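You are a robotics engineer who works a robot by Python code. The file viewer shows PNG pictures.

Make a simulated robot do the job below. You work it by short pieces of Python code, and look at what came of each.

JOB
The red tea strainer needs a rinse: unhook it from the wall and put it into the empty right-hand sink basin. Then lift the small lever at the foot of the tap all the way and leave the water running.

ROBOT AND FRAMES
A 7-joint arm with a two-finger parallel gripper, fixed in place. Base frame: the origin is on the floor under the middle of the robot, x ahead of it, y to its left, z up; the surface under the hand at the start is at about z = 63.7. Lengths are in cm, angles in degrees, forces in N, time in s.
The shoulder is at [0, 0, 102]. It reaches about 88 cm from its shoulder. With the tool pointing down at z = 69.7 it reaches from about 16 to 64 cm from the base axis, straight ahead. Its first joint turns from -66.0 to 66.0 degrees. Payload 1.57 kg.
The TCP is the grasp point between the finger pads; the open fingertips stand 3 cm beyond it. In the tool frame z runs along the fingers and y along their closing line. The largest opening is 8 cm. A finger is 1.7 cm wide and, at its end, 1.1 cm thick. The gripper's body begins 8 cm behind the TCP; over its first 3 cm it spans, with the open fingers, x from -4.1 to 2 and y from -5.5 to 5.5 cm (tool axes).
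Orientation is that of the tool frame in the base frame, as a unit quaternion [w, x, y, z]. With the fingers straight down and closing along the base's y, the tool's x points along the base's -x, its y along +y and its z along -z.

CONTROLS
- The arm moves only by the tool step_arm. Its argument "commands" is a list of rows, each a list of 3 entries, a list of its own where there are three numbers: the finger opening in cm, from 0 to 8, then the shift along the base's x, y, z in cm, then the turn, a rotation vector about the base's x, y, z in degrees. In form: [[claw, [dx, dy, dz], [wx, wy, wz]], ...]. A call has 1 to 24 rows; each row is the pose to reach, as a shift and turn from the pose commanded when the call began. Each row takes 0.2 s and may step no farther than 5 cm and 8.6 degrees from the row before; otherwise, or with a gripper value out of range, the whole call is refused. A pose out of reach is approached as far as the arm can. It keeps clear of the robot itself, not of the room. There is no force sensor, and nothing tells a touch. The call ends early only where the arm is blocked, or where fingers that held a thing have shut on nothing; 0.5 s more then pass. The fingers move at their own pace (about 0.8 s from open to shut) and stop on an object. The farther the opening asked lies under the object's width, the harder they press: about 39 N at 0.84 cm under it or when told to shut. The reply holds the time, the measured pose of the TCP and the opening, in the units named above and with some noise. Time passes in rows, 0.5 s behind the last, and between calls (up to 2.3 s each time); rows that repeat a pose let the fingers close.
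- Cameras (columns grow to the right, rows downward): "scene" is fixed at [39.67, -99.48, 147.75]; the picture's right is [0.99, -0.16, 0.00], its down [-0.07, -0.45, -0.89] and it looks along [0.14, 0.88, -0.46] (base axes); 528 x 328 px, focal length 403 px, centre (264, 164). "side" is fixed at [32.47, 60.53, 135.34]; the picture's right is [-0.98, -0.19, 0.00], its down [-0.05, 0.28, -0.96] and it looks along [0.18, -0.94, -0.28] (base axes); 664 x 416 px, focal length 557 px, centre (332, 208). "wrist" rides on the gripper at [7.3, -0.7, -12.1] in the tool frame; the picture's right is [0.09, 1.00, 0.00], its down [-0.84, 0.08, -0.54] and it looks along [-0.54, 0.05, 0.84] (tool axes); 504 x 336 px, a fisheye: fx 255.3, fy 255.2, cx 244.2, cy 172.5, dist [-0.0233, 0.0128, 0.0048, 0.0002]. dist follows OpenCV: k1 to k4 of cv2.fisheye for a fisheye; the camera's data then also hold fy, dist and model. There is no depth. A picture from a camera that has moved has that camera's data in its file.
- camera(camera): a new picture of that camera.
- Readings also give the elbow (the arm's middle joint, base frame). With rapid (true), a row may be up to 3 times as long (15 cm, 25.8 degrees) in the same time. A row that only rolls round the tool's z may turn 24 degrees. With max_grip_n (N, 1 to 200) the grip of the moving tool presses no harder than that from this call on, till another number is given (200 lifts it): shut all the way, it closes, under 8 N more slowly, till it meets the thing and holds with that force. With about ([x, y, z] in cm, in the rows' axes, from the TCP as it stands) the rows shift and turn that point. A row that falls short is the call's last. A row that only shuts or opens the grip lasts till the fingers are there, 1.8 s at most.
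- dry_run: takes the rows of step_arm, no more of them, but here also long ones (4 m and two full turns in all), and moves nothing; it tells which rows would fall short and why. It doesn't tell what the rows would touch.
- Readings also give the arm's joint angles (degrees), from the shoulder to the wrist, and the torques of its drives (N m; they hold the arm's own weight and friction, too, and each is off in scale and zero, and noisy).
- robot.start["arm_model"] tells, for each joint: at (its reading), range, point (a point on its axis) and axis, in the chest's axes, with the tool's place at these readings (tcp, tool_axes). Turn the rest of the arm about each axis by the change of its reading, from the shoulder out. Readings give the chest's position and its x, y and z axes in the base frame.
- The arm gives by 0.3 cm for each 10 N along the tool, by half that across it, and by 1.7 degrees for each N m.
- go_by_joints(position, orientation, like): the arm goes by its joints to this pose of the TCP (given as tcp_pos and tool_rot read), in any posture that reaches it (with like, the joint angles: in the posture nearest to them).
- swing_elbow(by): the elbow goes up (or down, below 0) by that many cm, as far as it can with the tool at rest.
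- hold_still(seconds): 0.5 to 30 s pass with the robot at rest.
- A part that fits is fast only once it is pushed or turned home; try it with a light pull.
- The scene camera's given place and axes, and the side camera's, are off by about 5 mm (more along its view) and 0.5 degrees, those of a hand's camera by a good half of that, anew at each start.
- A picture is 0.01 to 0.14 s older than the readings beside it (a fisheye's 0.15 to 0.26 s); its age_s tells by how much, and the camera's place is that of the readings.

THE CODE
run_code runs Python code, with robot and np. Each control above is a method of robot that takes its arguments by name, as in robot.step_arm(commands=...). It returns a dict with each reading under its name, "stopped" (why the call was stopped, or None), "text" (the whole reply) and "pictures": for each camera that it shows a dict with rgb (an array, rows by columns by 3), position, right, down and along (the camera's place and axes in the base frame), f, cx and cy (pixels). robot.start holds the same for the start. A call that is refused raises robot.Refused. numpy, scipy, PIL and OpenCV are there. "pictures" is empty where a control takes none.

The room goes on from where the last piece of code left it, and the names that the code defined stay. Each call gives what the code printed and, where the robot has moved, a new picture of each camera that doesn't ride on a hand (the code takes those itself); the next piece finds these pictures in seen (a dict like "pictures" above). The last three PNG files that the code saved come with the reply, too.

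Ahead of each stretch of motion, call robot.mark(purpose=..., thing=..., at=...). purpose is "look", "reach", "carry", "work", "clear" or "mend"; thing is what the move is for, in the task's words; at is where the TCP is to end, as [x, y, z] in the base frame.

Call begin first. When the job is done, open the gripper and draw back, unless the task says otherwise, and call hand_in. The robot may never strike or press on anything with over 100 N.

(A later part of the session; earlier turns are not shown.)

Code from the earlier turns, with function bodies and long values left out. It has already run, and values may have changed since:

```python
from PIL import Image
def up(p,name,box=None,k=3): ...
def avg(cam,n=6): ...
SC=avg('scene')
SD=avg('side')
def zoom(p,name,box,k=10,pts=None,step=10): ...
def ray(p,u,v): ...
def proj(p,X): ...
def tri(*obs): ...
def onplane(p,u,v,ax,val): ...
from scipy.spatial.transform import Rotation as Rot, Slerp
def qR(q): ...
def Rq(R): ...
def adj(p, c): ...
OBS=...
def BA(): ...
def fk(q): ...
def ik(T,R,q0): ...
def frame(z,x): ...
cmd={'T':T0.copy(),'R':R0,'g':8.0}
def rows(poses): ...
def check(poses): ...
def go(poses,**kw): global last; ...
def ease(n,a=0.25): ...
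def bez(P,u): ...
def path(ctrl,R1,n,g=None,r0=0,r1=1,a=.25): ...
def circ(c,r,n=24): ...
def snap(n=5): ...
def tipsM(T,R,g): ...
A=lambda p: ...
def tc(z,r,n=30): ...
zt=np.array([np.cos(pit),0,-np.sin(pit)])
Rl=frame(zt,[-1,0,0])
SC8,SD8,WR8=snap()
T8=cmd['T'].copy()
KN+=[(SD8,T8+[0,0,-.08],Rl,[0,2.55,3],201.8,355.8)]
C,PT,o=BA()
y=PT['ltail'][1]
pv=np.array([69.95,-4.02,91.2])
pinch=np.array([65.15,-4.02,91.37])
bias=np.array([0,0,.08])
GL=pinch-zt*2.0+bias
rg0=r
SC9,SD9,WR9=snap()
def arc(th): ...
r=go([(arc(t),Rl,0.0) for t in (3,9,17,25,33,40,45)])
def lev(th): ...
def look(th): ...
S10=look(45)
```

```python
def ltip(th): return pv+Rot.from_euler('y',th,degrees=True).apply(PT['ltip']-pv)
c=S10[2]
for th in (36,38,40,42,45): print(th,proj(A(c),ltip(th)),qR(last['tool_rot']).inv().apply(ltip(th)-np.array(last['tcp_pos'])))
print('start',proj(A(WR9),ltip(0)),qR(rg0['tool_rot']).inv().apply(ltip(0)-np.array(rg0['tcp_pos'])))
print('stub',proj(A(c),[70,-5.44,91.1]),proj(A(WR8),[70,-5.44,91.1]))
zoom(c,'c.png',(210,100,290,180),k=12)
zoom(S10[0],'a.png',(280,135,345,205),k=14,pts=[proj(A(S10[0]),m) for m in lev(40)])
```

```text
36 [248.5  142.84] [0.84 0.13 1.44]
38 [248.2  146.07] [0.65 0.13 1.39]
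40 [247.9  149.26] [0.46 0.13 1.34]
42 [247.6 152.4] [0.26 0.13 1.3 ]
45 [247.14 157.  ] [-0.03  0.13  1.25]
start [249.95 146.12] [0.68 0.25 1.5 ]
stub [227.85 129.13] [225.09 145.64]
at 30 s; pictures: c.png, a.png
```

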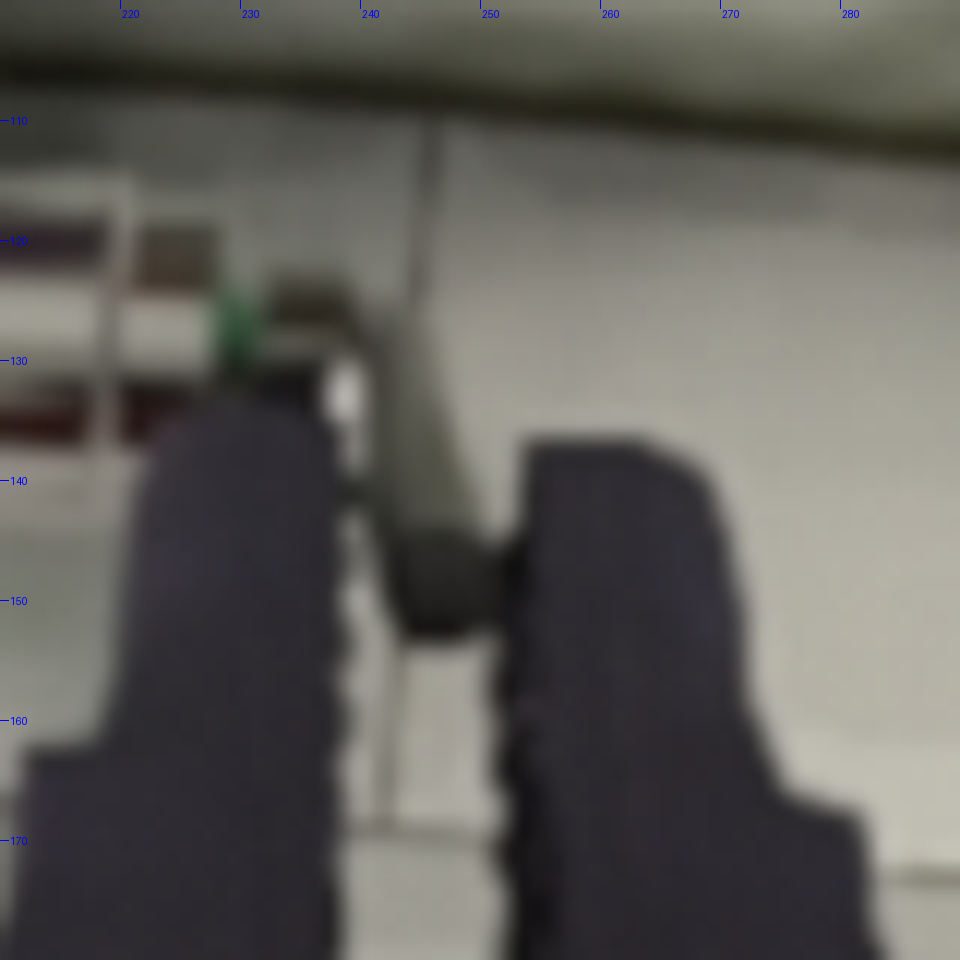

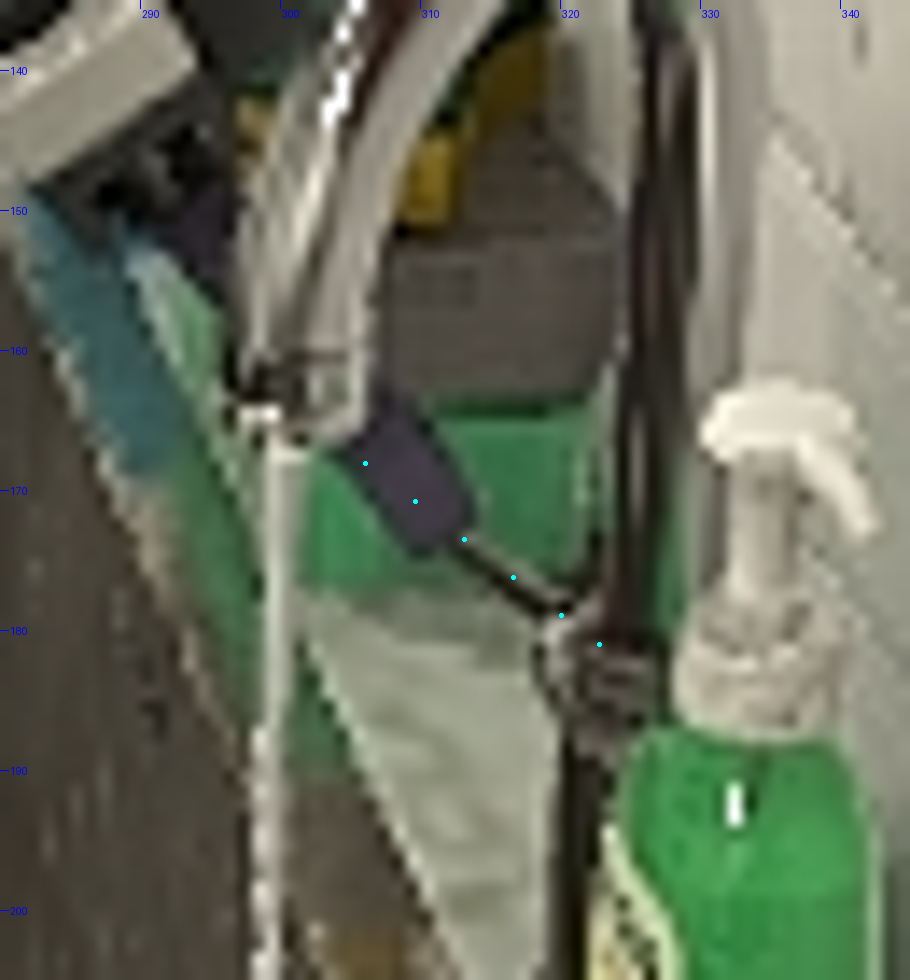

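```python
cp_t=np.array([0.1,0,2.85])
cp0=cmd['T']+Rl.apply(cp_t); rel0=cp0-bias-pv; rel0[1]=0; print(np.linalg.norm(rel0),np.degrees(np.arctan2(rel0[2],-rel0[0])))
Tb=cmd['T'].copy()
def arc2(d): return Tb+Rot.from_euler('y',d,degrees=True).apply(rel0)-rel0
robot.mark(purpose='work',thing='small lever at the foot of the tap',at=list(map(float,arc2(13))))
r=go([(arc2(t),Rl,0.0) for t in (3,8,13)],max_grip_n=18)
S11=look(53); c=S11[2]
for th in (40,45,50,53,56): print(th,proj(A(c),ltip(th)),qR(last['tool_rot']).inv().apply(ltip(th)-np.array(last['tcp_pos'])))
zoom(S11[0],'a.png',(280,135,345,205),k=14,pts=[proj(A(S11[0]),m) for m in lev(53)])
```

```text
3.9765876405789733 44.11042414074533
time_s: 30.7
tcp_pos: [66.13, -4.15, 97.12]
tool_rot: [0.304, 0.002, 0.953, -0.003]
gripper_width: 0.81
joint angles: [4.2, 34.6, 16.4, 68.1, 4.6, 25.6, -7.6]
joint torques: [-0.24, -14.2, -11.94, -6.26, 0.13, -1.67, -0.08]
elbow: [26.76, -1.87, 126.64]
joints allow a turn about the tool's z of: [180.0, -160.0]
chest position: [-0.0, 0.01, 102.04]
chest axes: [[1.0, 0.0, 0.0001], [0.0, 1.0, 0.0], [-0.0001, 0.0, 1.0]]
40 [250.99 134.34] [1.56 0.21 1.49]
45 [250.16 142.36] [1.07 0.21 1.4 ]
50 [249.33 150.  ] [0.58 0.21 1.36]
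53 [248.83 154.35] [0.28 0.21 1.35]
56 [248.34 158.49] [-0.01  0.21  1.36]
at 31 s; pictures: scene, side, b.png, c.png, a.png
```

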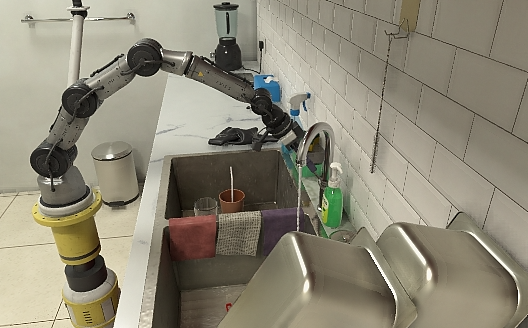

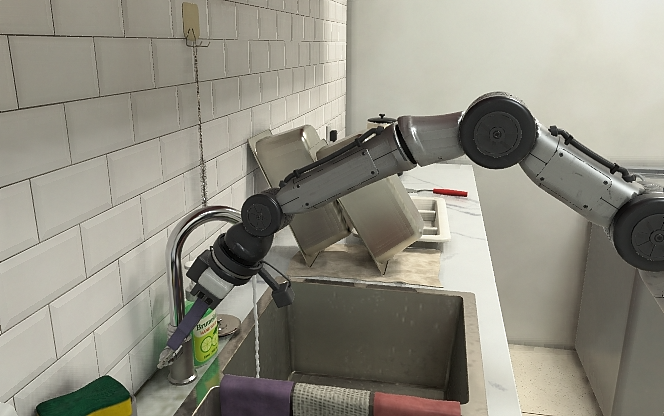

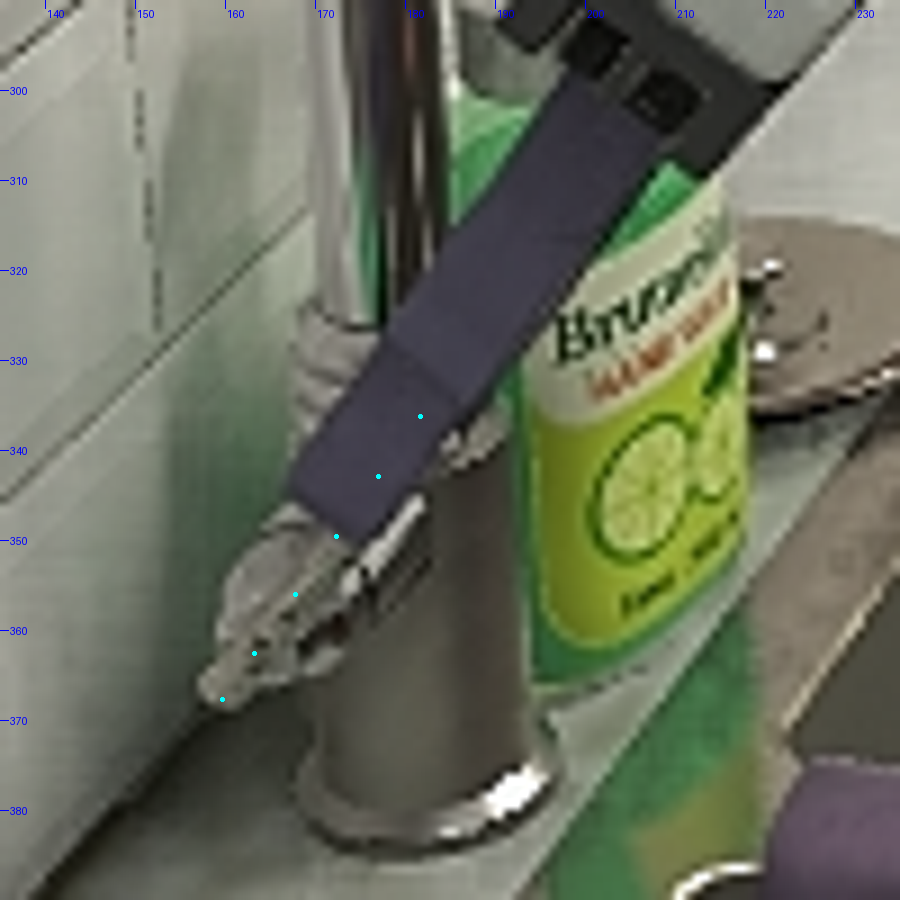

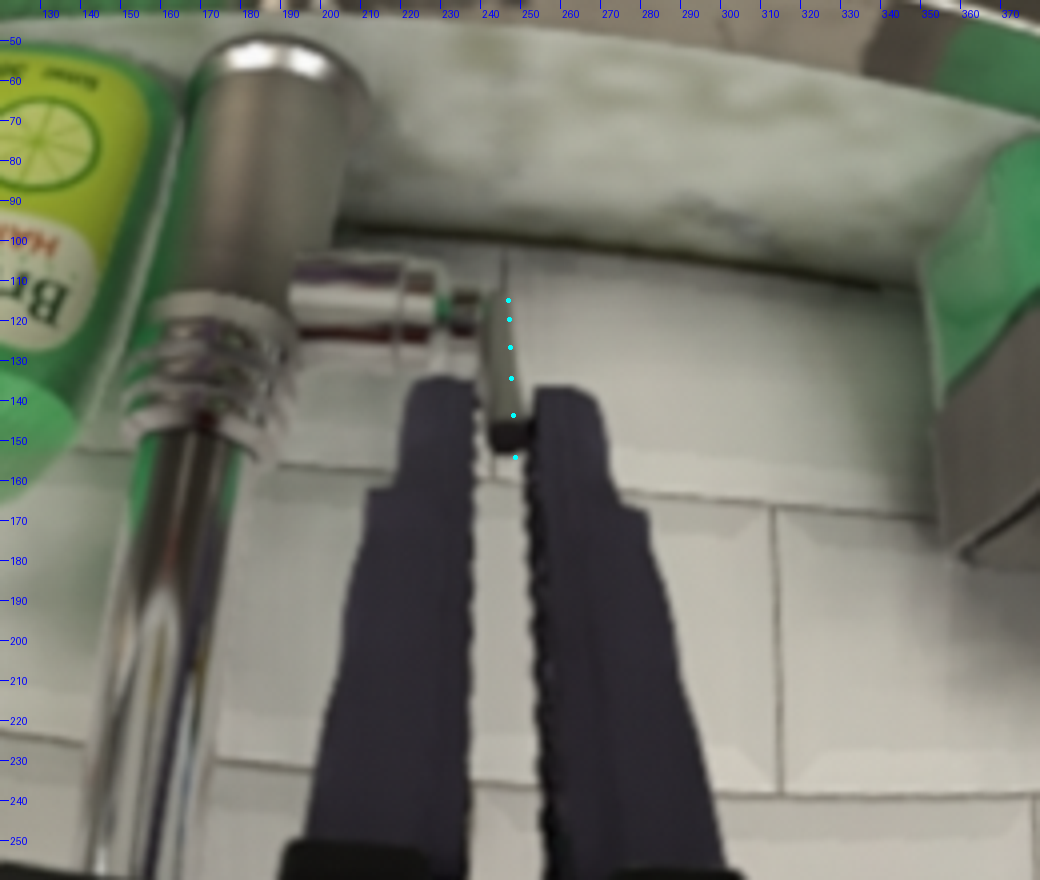

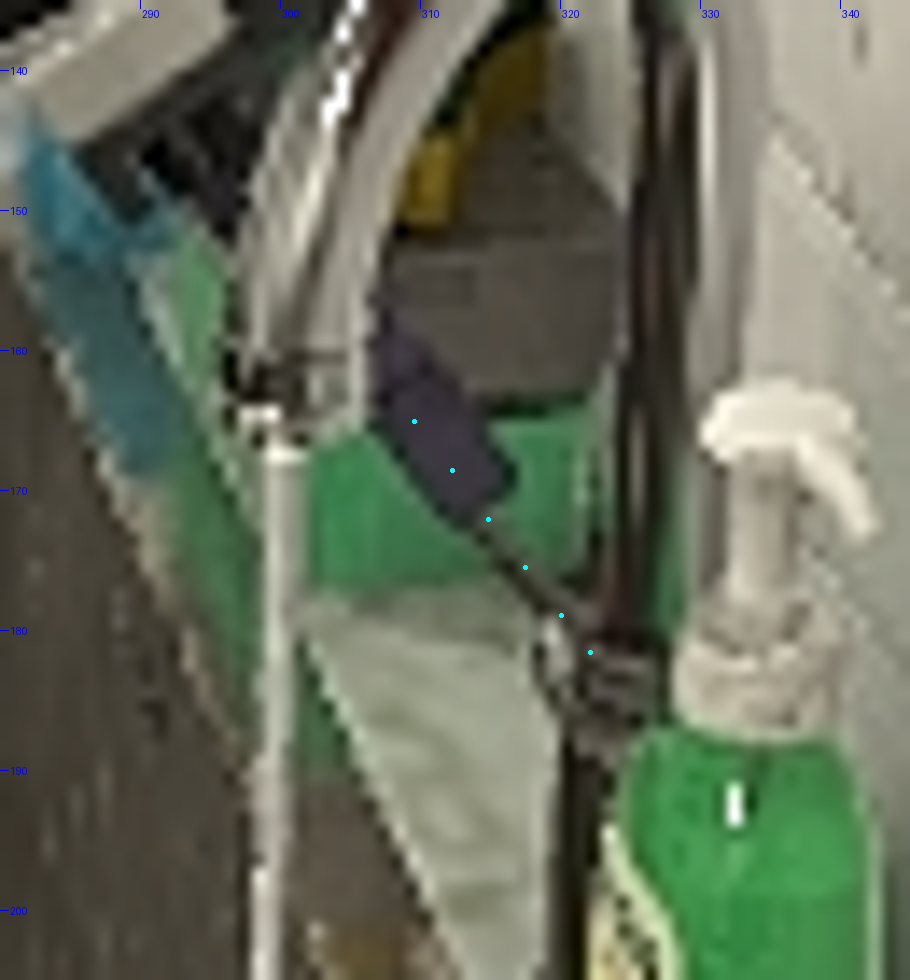

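```python
Tc=cmd['T'].copy(); th0=49.5
def arc3(th): return Tc+ltip(th)-ltip(th0)
robot.mark(purpose='work',thing='small lever at the foot of the tap',at=list(map(float,arc3(90))))
for seq in [(53,58,63),(67,72,77),(81,86,90)]:
    r=go([(arc3(t),Rl,0.0) for t in seq],max_grip_n=12); thc=seq[-1]
    if r['stopped'] or r['joint torques'][5]<-2.3 or r['gripper_width']<.65: break
print(thc)
S12=look(thc); c=S12[2]
for th in np.arange(thc-20,thc+5,4): print(th,proj(A(c),ltip(th)),qR(last['tool_rot']).inv().apply(ltip(th)-np.array(last['tcp_pos'])))
zoom(S12[0],'a.png',(280,135,345,205),k=14,pts=[proj(A(S12[0]),m) for m in lev(thc)])
```

```text
time_s: 32.1
tcp_pos: [67.22, -4.02, 97.63]
tool_rot: [0.305, -0.001, 0.952, -0.002]
gripper_width: 0.81
joint angles: [4.2, 36.7, 14.8, 64.9, 4.3, 28.2, -7.3]
joint torques: [-0.26, -15.0, -12.0, -6.03, 0.11, -1.69, 0.03]
elbow: [27.36, -1.9, 125.64]
joints allow a turn about the tool's z of: [180.0, -160.0]
chest position: [-0.0, 0.01, 102.04]
chest axes: [[1.0, 0.0, 0.0001], [0.0, 1.0, 0.0], [-0.0001, 0.0, 1.0]]
time_s: 33.6
tcp_pos: [68.79, -4.04, 98.09]
tool_rot: [0.307, 0.0, 0.952, -0.002]
gripper_width: 0.76
joint angles: [4.1, 39.6, 13.1, 61.1, 4.3, 30.7, -7.1]
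joint torques: [-0.2, -14.63, -11.3, -5.37, 0.2, -1.23, 0.01]
elbow: [27.82, -2.15, 125.35]
joints allow a turn about the tool's z of: [180.0, -160.0]
chest position: [0.01, 0.01, 102.04]
chest axes: [[1.0, 0.0, 0.0], [0.0, 1.0, 0.0], [0.0, 0.0, 1.0]]
time_s: 35.2
tcp_pos: [69.94, -4.18, 98.2]
tool_rot: [0.307, -0.001, 0.952, 0.0]
gripper_width: 0.28
joint angles: [4.1, 42.6, 11.5, 57.4, 4.4, 33.0, -7.0]
joint torques: [-0.54, -15.61, -10.79, -5.05, 0.21, -0.8, -0.06]
elbow: [29.16, -2.22, 124.23]
joints allow a turn about the tool's z of: [180.0, -160.0]
chest position: [0.02, 0.01, 102.04]
chest axes: [[1.0, 0.0, 0.0], [0.0, 1.0, 0.0], [0.0, 0.0, 1.0]]
90
70 [250.95 127.65] [2.35 0.24 0.27]
74 [250.19 133.  ] [1.98 0.24 0.41]
78 [249.46 137.78] [1.62 0.24 0.56]
82 [248.78 141.98] [1.27 0.24 0.75]
86 [248.15 145.61] [0.93 0.24 0.96]
90 [247.56 148.66] [0.61 0.24 1.19]
94 [247.03 151.16] [0.3  0.24 1.44]
at 43 s; pictures: scene, side, b.png, c.png, a.png
```

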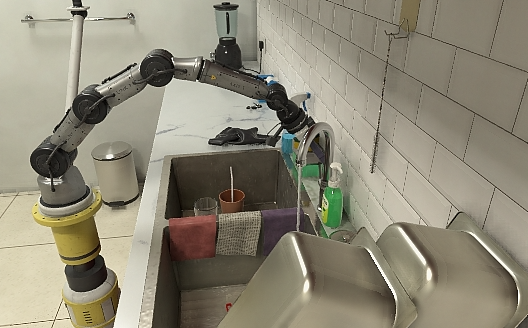

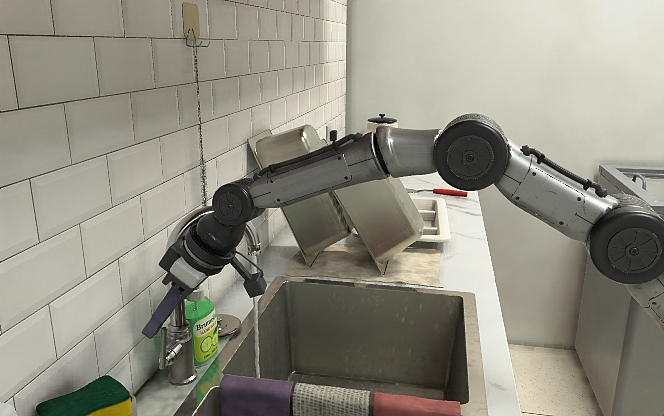

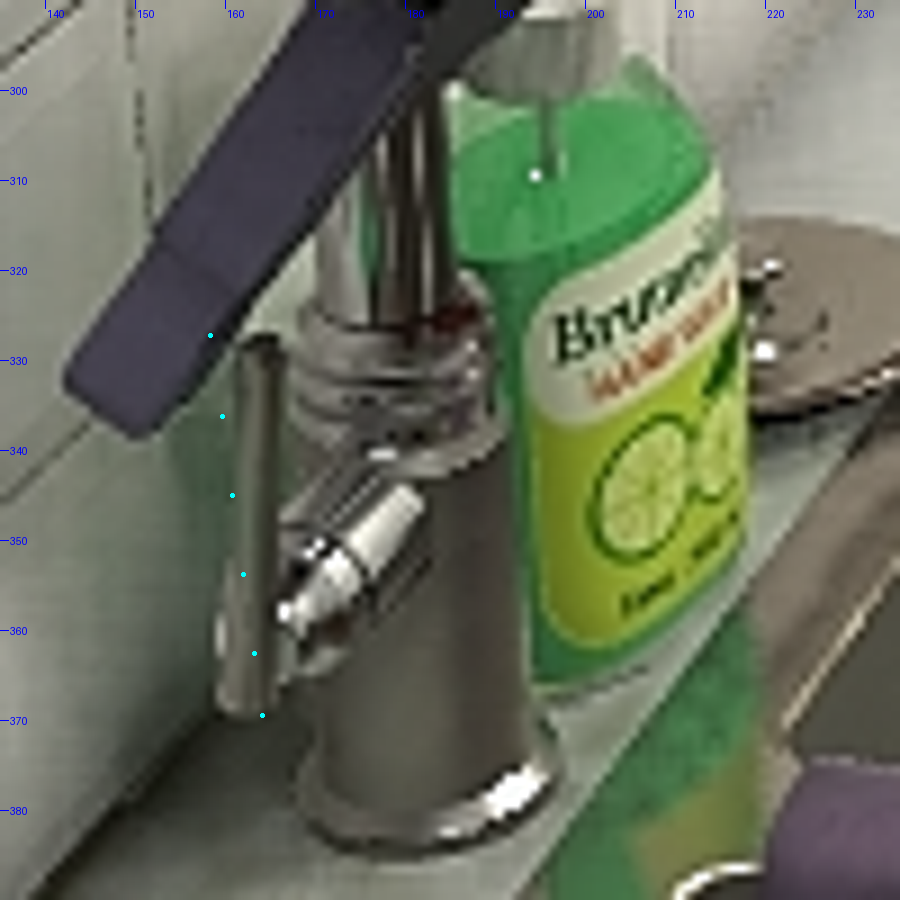

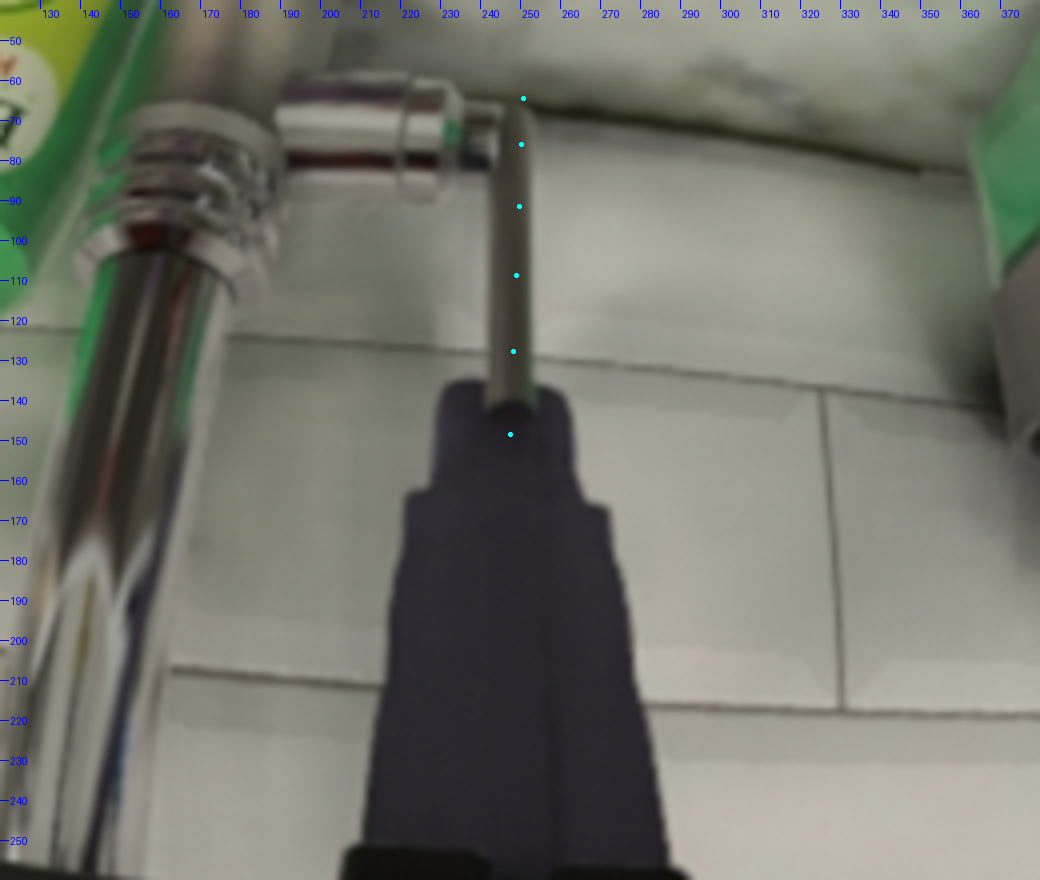

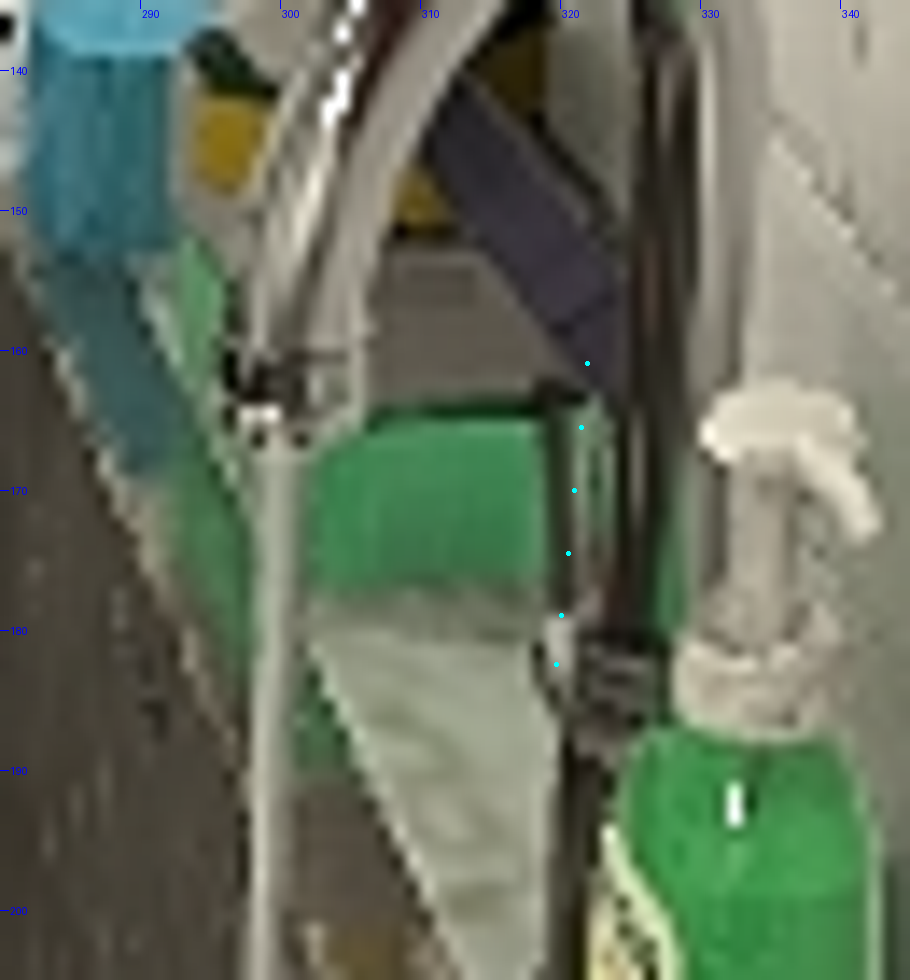

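```python
X,e=tri((A(S12[1]),163.8,328.3),(A(S12[2]),247.5,142.5),(A(S12[0]),319.5,162.3)); print(X,e,np.degrees(np.arctan2(X[2]-pv[2],pv[0]-X[0])))
robot.mark(purpose='mend',thing='small lever at the foot of the tap',at=[67.2,-4.1,97.95])
wp=[(69.95,99.0),(69.2,100.3),(68.0,100.9),(66.7,100.4),(66.0,99.2),(65.95,98.15),(66.4,97.95),(66.85,97.95),(67.2,97.95)]
r=go([(np.array([x,-4.1,z]),Rl,0.0) for x,z in wp])
S13=look(88)
zoom(S13[0],'a.png',(280,135,345,205),k=14,pts=[proj(A(S13[0]),m) for m in lev(88)])
```

```text
[69.43 -4.08 96.71] [array([-0.2,  0.1]), array([-1. , -2.2]), array([ 0.1, -0.4])] 84.66208011282808
time_s: 44.0
tcp_pos: [70.06, -4.09, 98.53]
tool_rot: [0.308, -0.001, 0.951, 0.0]
gripper_width: 0.0
joint angles: [4.1, 42.5, 11.3, 57.3, 4.3, 33.3, -6.9]
joint torques: [-0.54, -15.16, -10.83, -4.9, 0.09, -0.6, 0.02]
elbow: [29.0, -2.47, 123.85]
joints allow a turn about the tool's z of: [180.0, -160.0]
chest position: [0.01, 0.01, 102.04]
chest axes: [[1.0, 0.0, 0.0], [0.0, 1.0, 0.0], [0.0, 0.0, 1.0]]
stopped in row 1: the held thing left the tool; the commanded pose is now the measured one
at 51 s; pictures: scene, side, b.png, c.png, a.png
```

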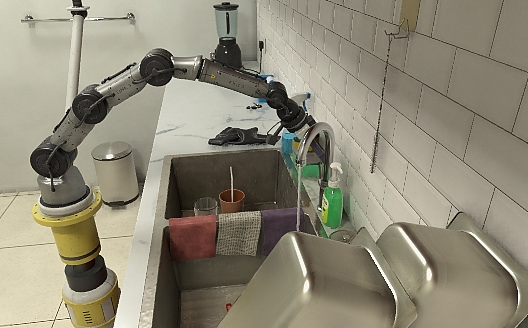

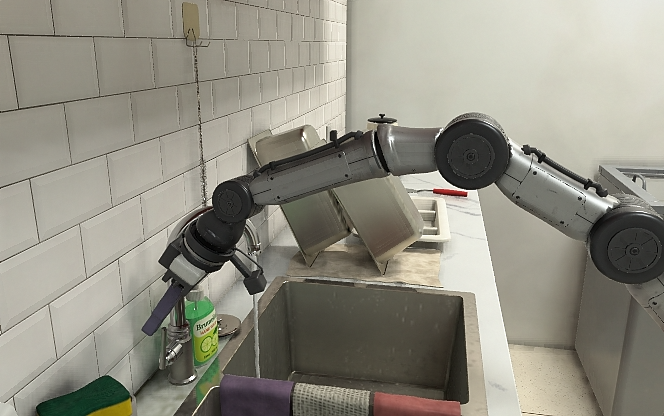

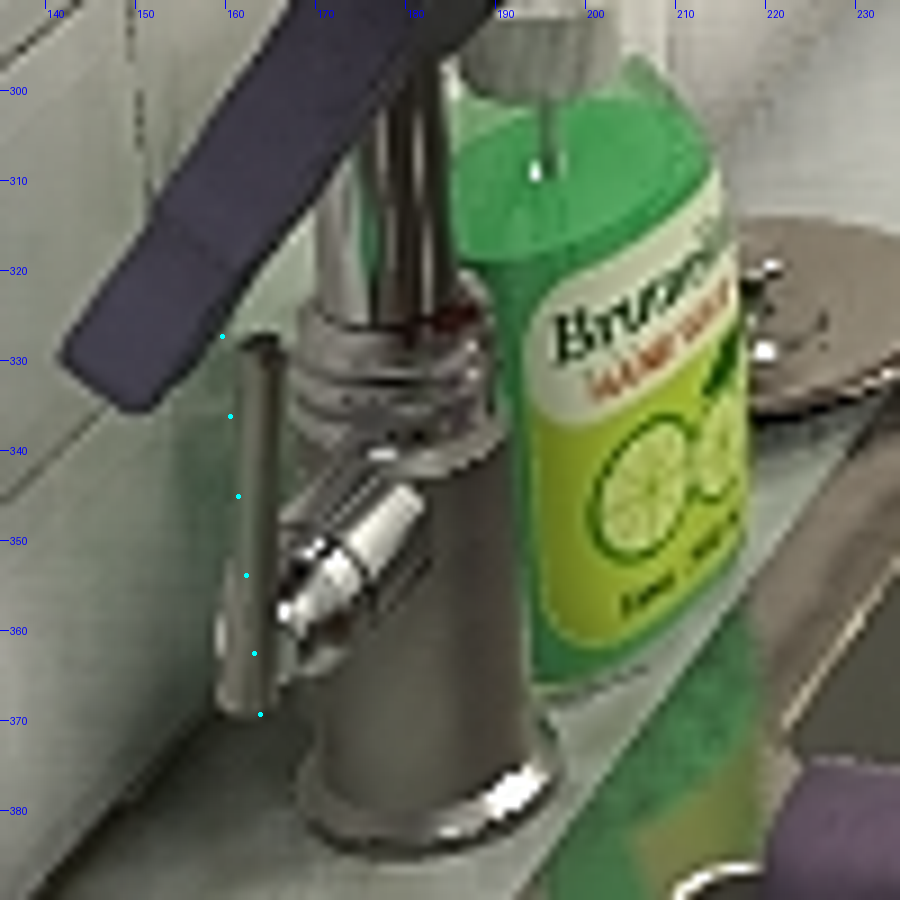

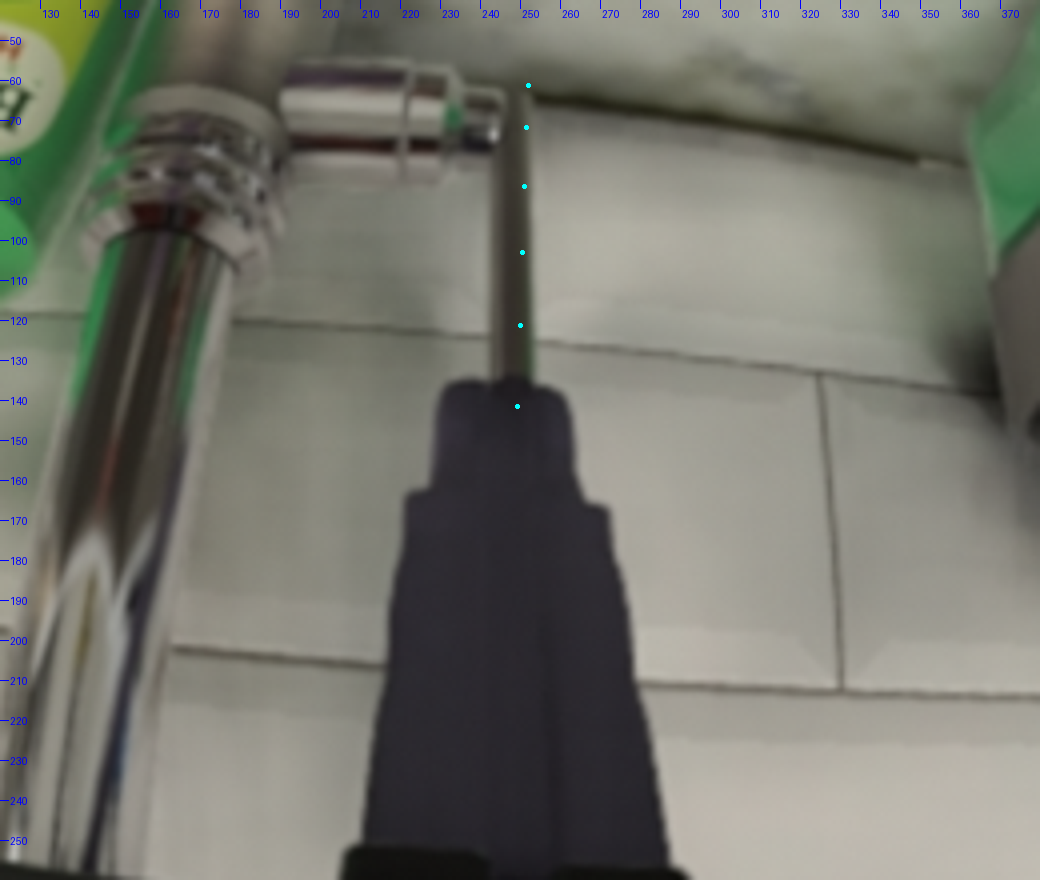

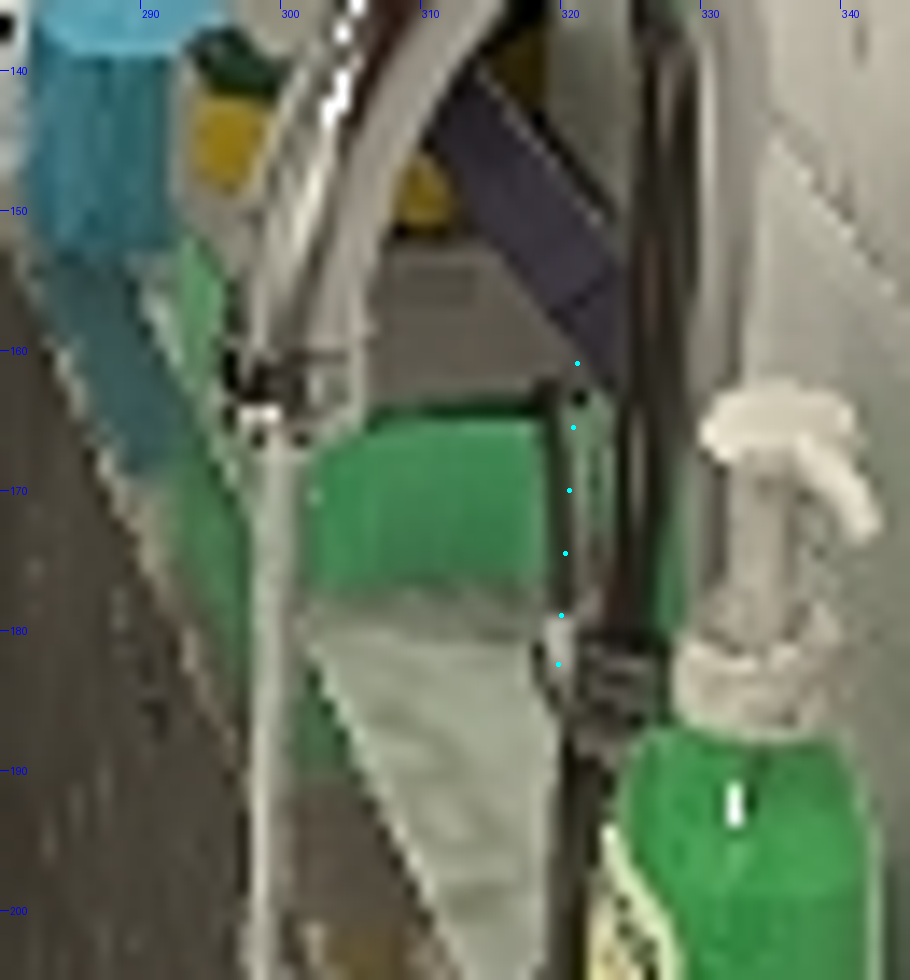

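```python
cmd['T']=np.array(last['tcp_pos'],float); cmd['R']=qR(last['tool_rot'])
robot.mark(purpose='mend',thing='small lever at the foot of the tap',at=[67.2,-4.1,97.85])
wp=[(69.75,99.4),(69.1,100.4),(68.0,100.9),(66.7,100.4),(66.0,99.2),(65.95,98.1),(66.4,97.85),(66.85,97.85),(67.2,97.85)]
r=go([(np.array([x,-4.1,z]),Rl,0.0) for x,z in wp])
S13=look(88)
zoom(S13[0],'a.png',(280,135,345,205),k=14,pts=[proj(A(S13[0]),m) for m in lev(88)])
```

```text
time_s: 54.3
tcp_pos: [66.75, -4.05, 97.86]
tool_rot: [0.303, 0.0, 0.953, -0.001]
gripper_width: 0.0
joint angles: [4.3, 35.5, 15.4, 65.9, 5.2, 28.0, -8.2]
joint torques: [-1.47, -12.42, -11.49, -6.82, 0.24, -2.54, 0.03]
elbow: [26.71, -2.15, 126.4]
joints allow a turn about the tool's z of: [180.0, -160.0]
chest position: [-0.02, 0.01, 102.04]
chest axes: [[1.0, 0.0, 0.0003], [0.0, 1.0, 0.0], [-0.0003, 0.0, 1.0]]
at 62 s; pictures: scene, side, b.png, c.png, a.png
```

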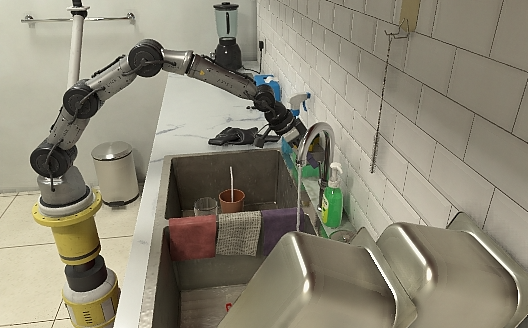

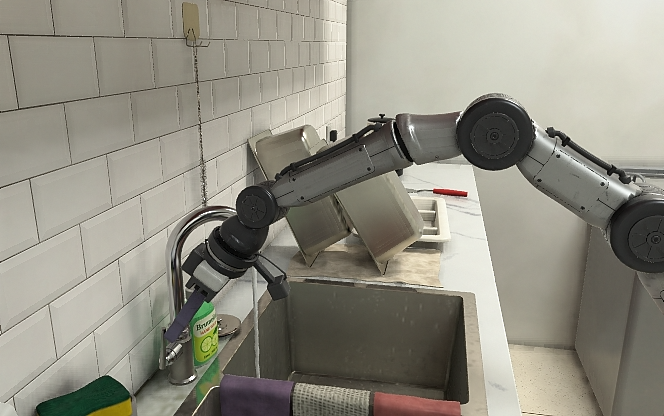

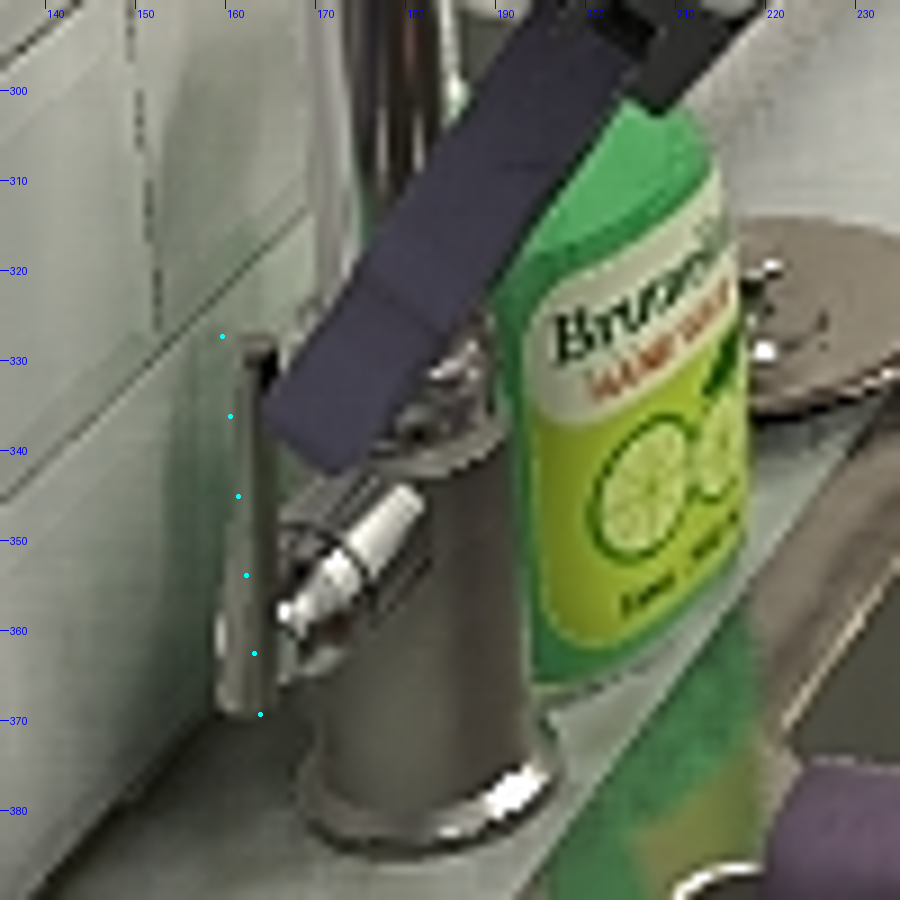

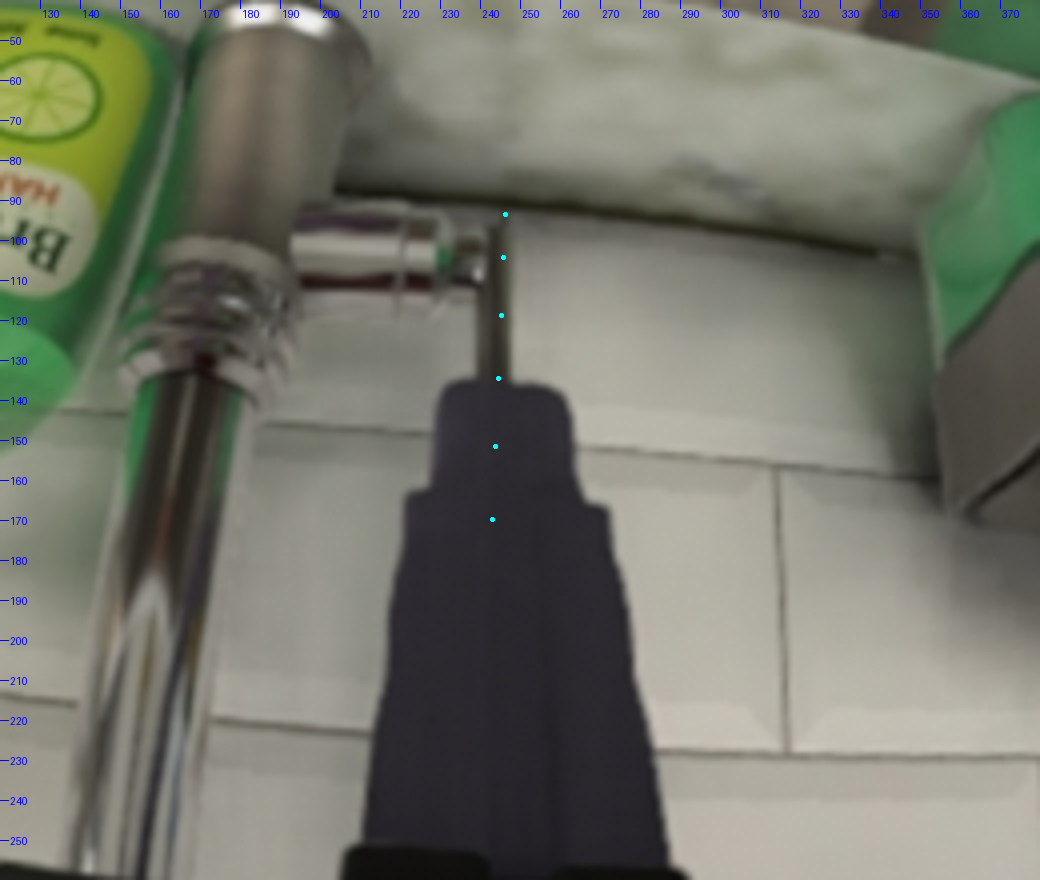

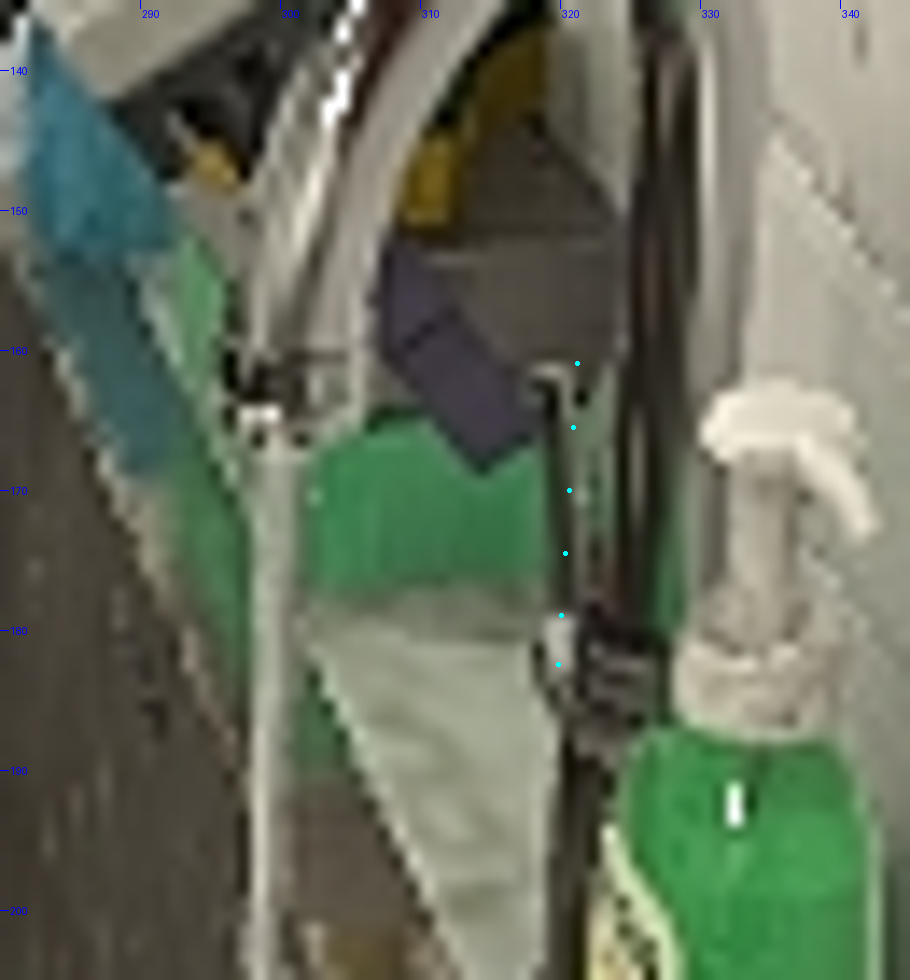

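```python
end=np.array([54,-4.1,107.])
robot.mark(purpose='clear',thing='small lever at the foot of the tap',at=list(map(float,end)))
ps=path([[62.5,-4.1,99.5],end],Rl,9,a=.35)
ps=[(T,R,0.0 if i<2 else 8.0) for i,(T,R,g) in enumerate(ps)]
r=go(ps,max_grip_n=200)
a,b,c=snap(4)
def diff(p,q): return np.clip(np.abs(p['rgb']-q['rgb'])*3,0,255).astype(np.uint8)
Image.fromarray(np.vstack([a['rgb'].astype(np.uint8),diff(a,SC)])).resize((1056,1312),Image.LANCZOS).save('a.png')
Image.fromarray(np.vstack([b['rgb'].astype(np.uint8),diff(b,SD)])).resize((1162,1456),Image.LANCZOS).save('b.png')
zoom(b,'c.png',(135,230,295,400),k=6,pts=[(163.8,328.3)])
```

```text
time_s: 65.5
tcp_pos: [53.84, -4.12, 107.02]
tool_rot: [0.309, -0.001, 0.951, 0.0]
gripper_width: 8.01
joint angles: [5.8, 8.6, 19.0, 88.9, 7.2, 27.8, -11.1]
joint torques: [-0.74, -8.95, -9.22, -4.68, 0.09, -0.59, 0.03]
elbow: [13.79, -1.44, 135.31]
joints allow a turn about the tool's z of: [180.0, -160.0]
chest position: [0.01, 0.01, 102.04]
chest axes: [[1.0, 0.0, 0.0], [0.0, 1.0, 0.0], [0.0, 0.0, 1.0]]
at 75 s; pictures: scene, side, a.png, b.png, c.png
```

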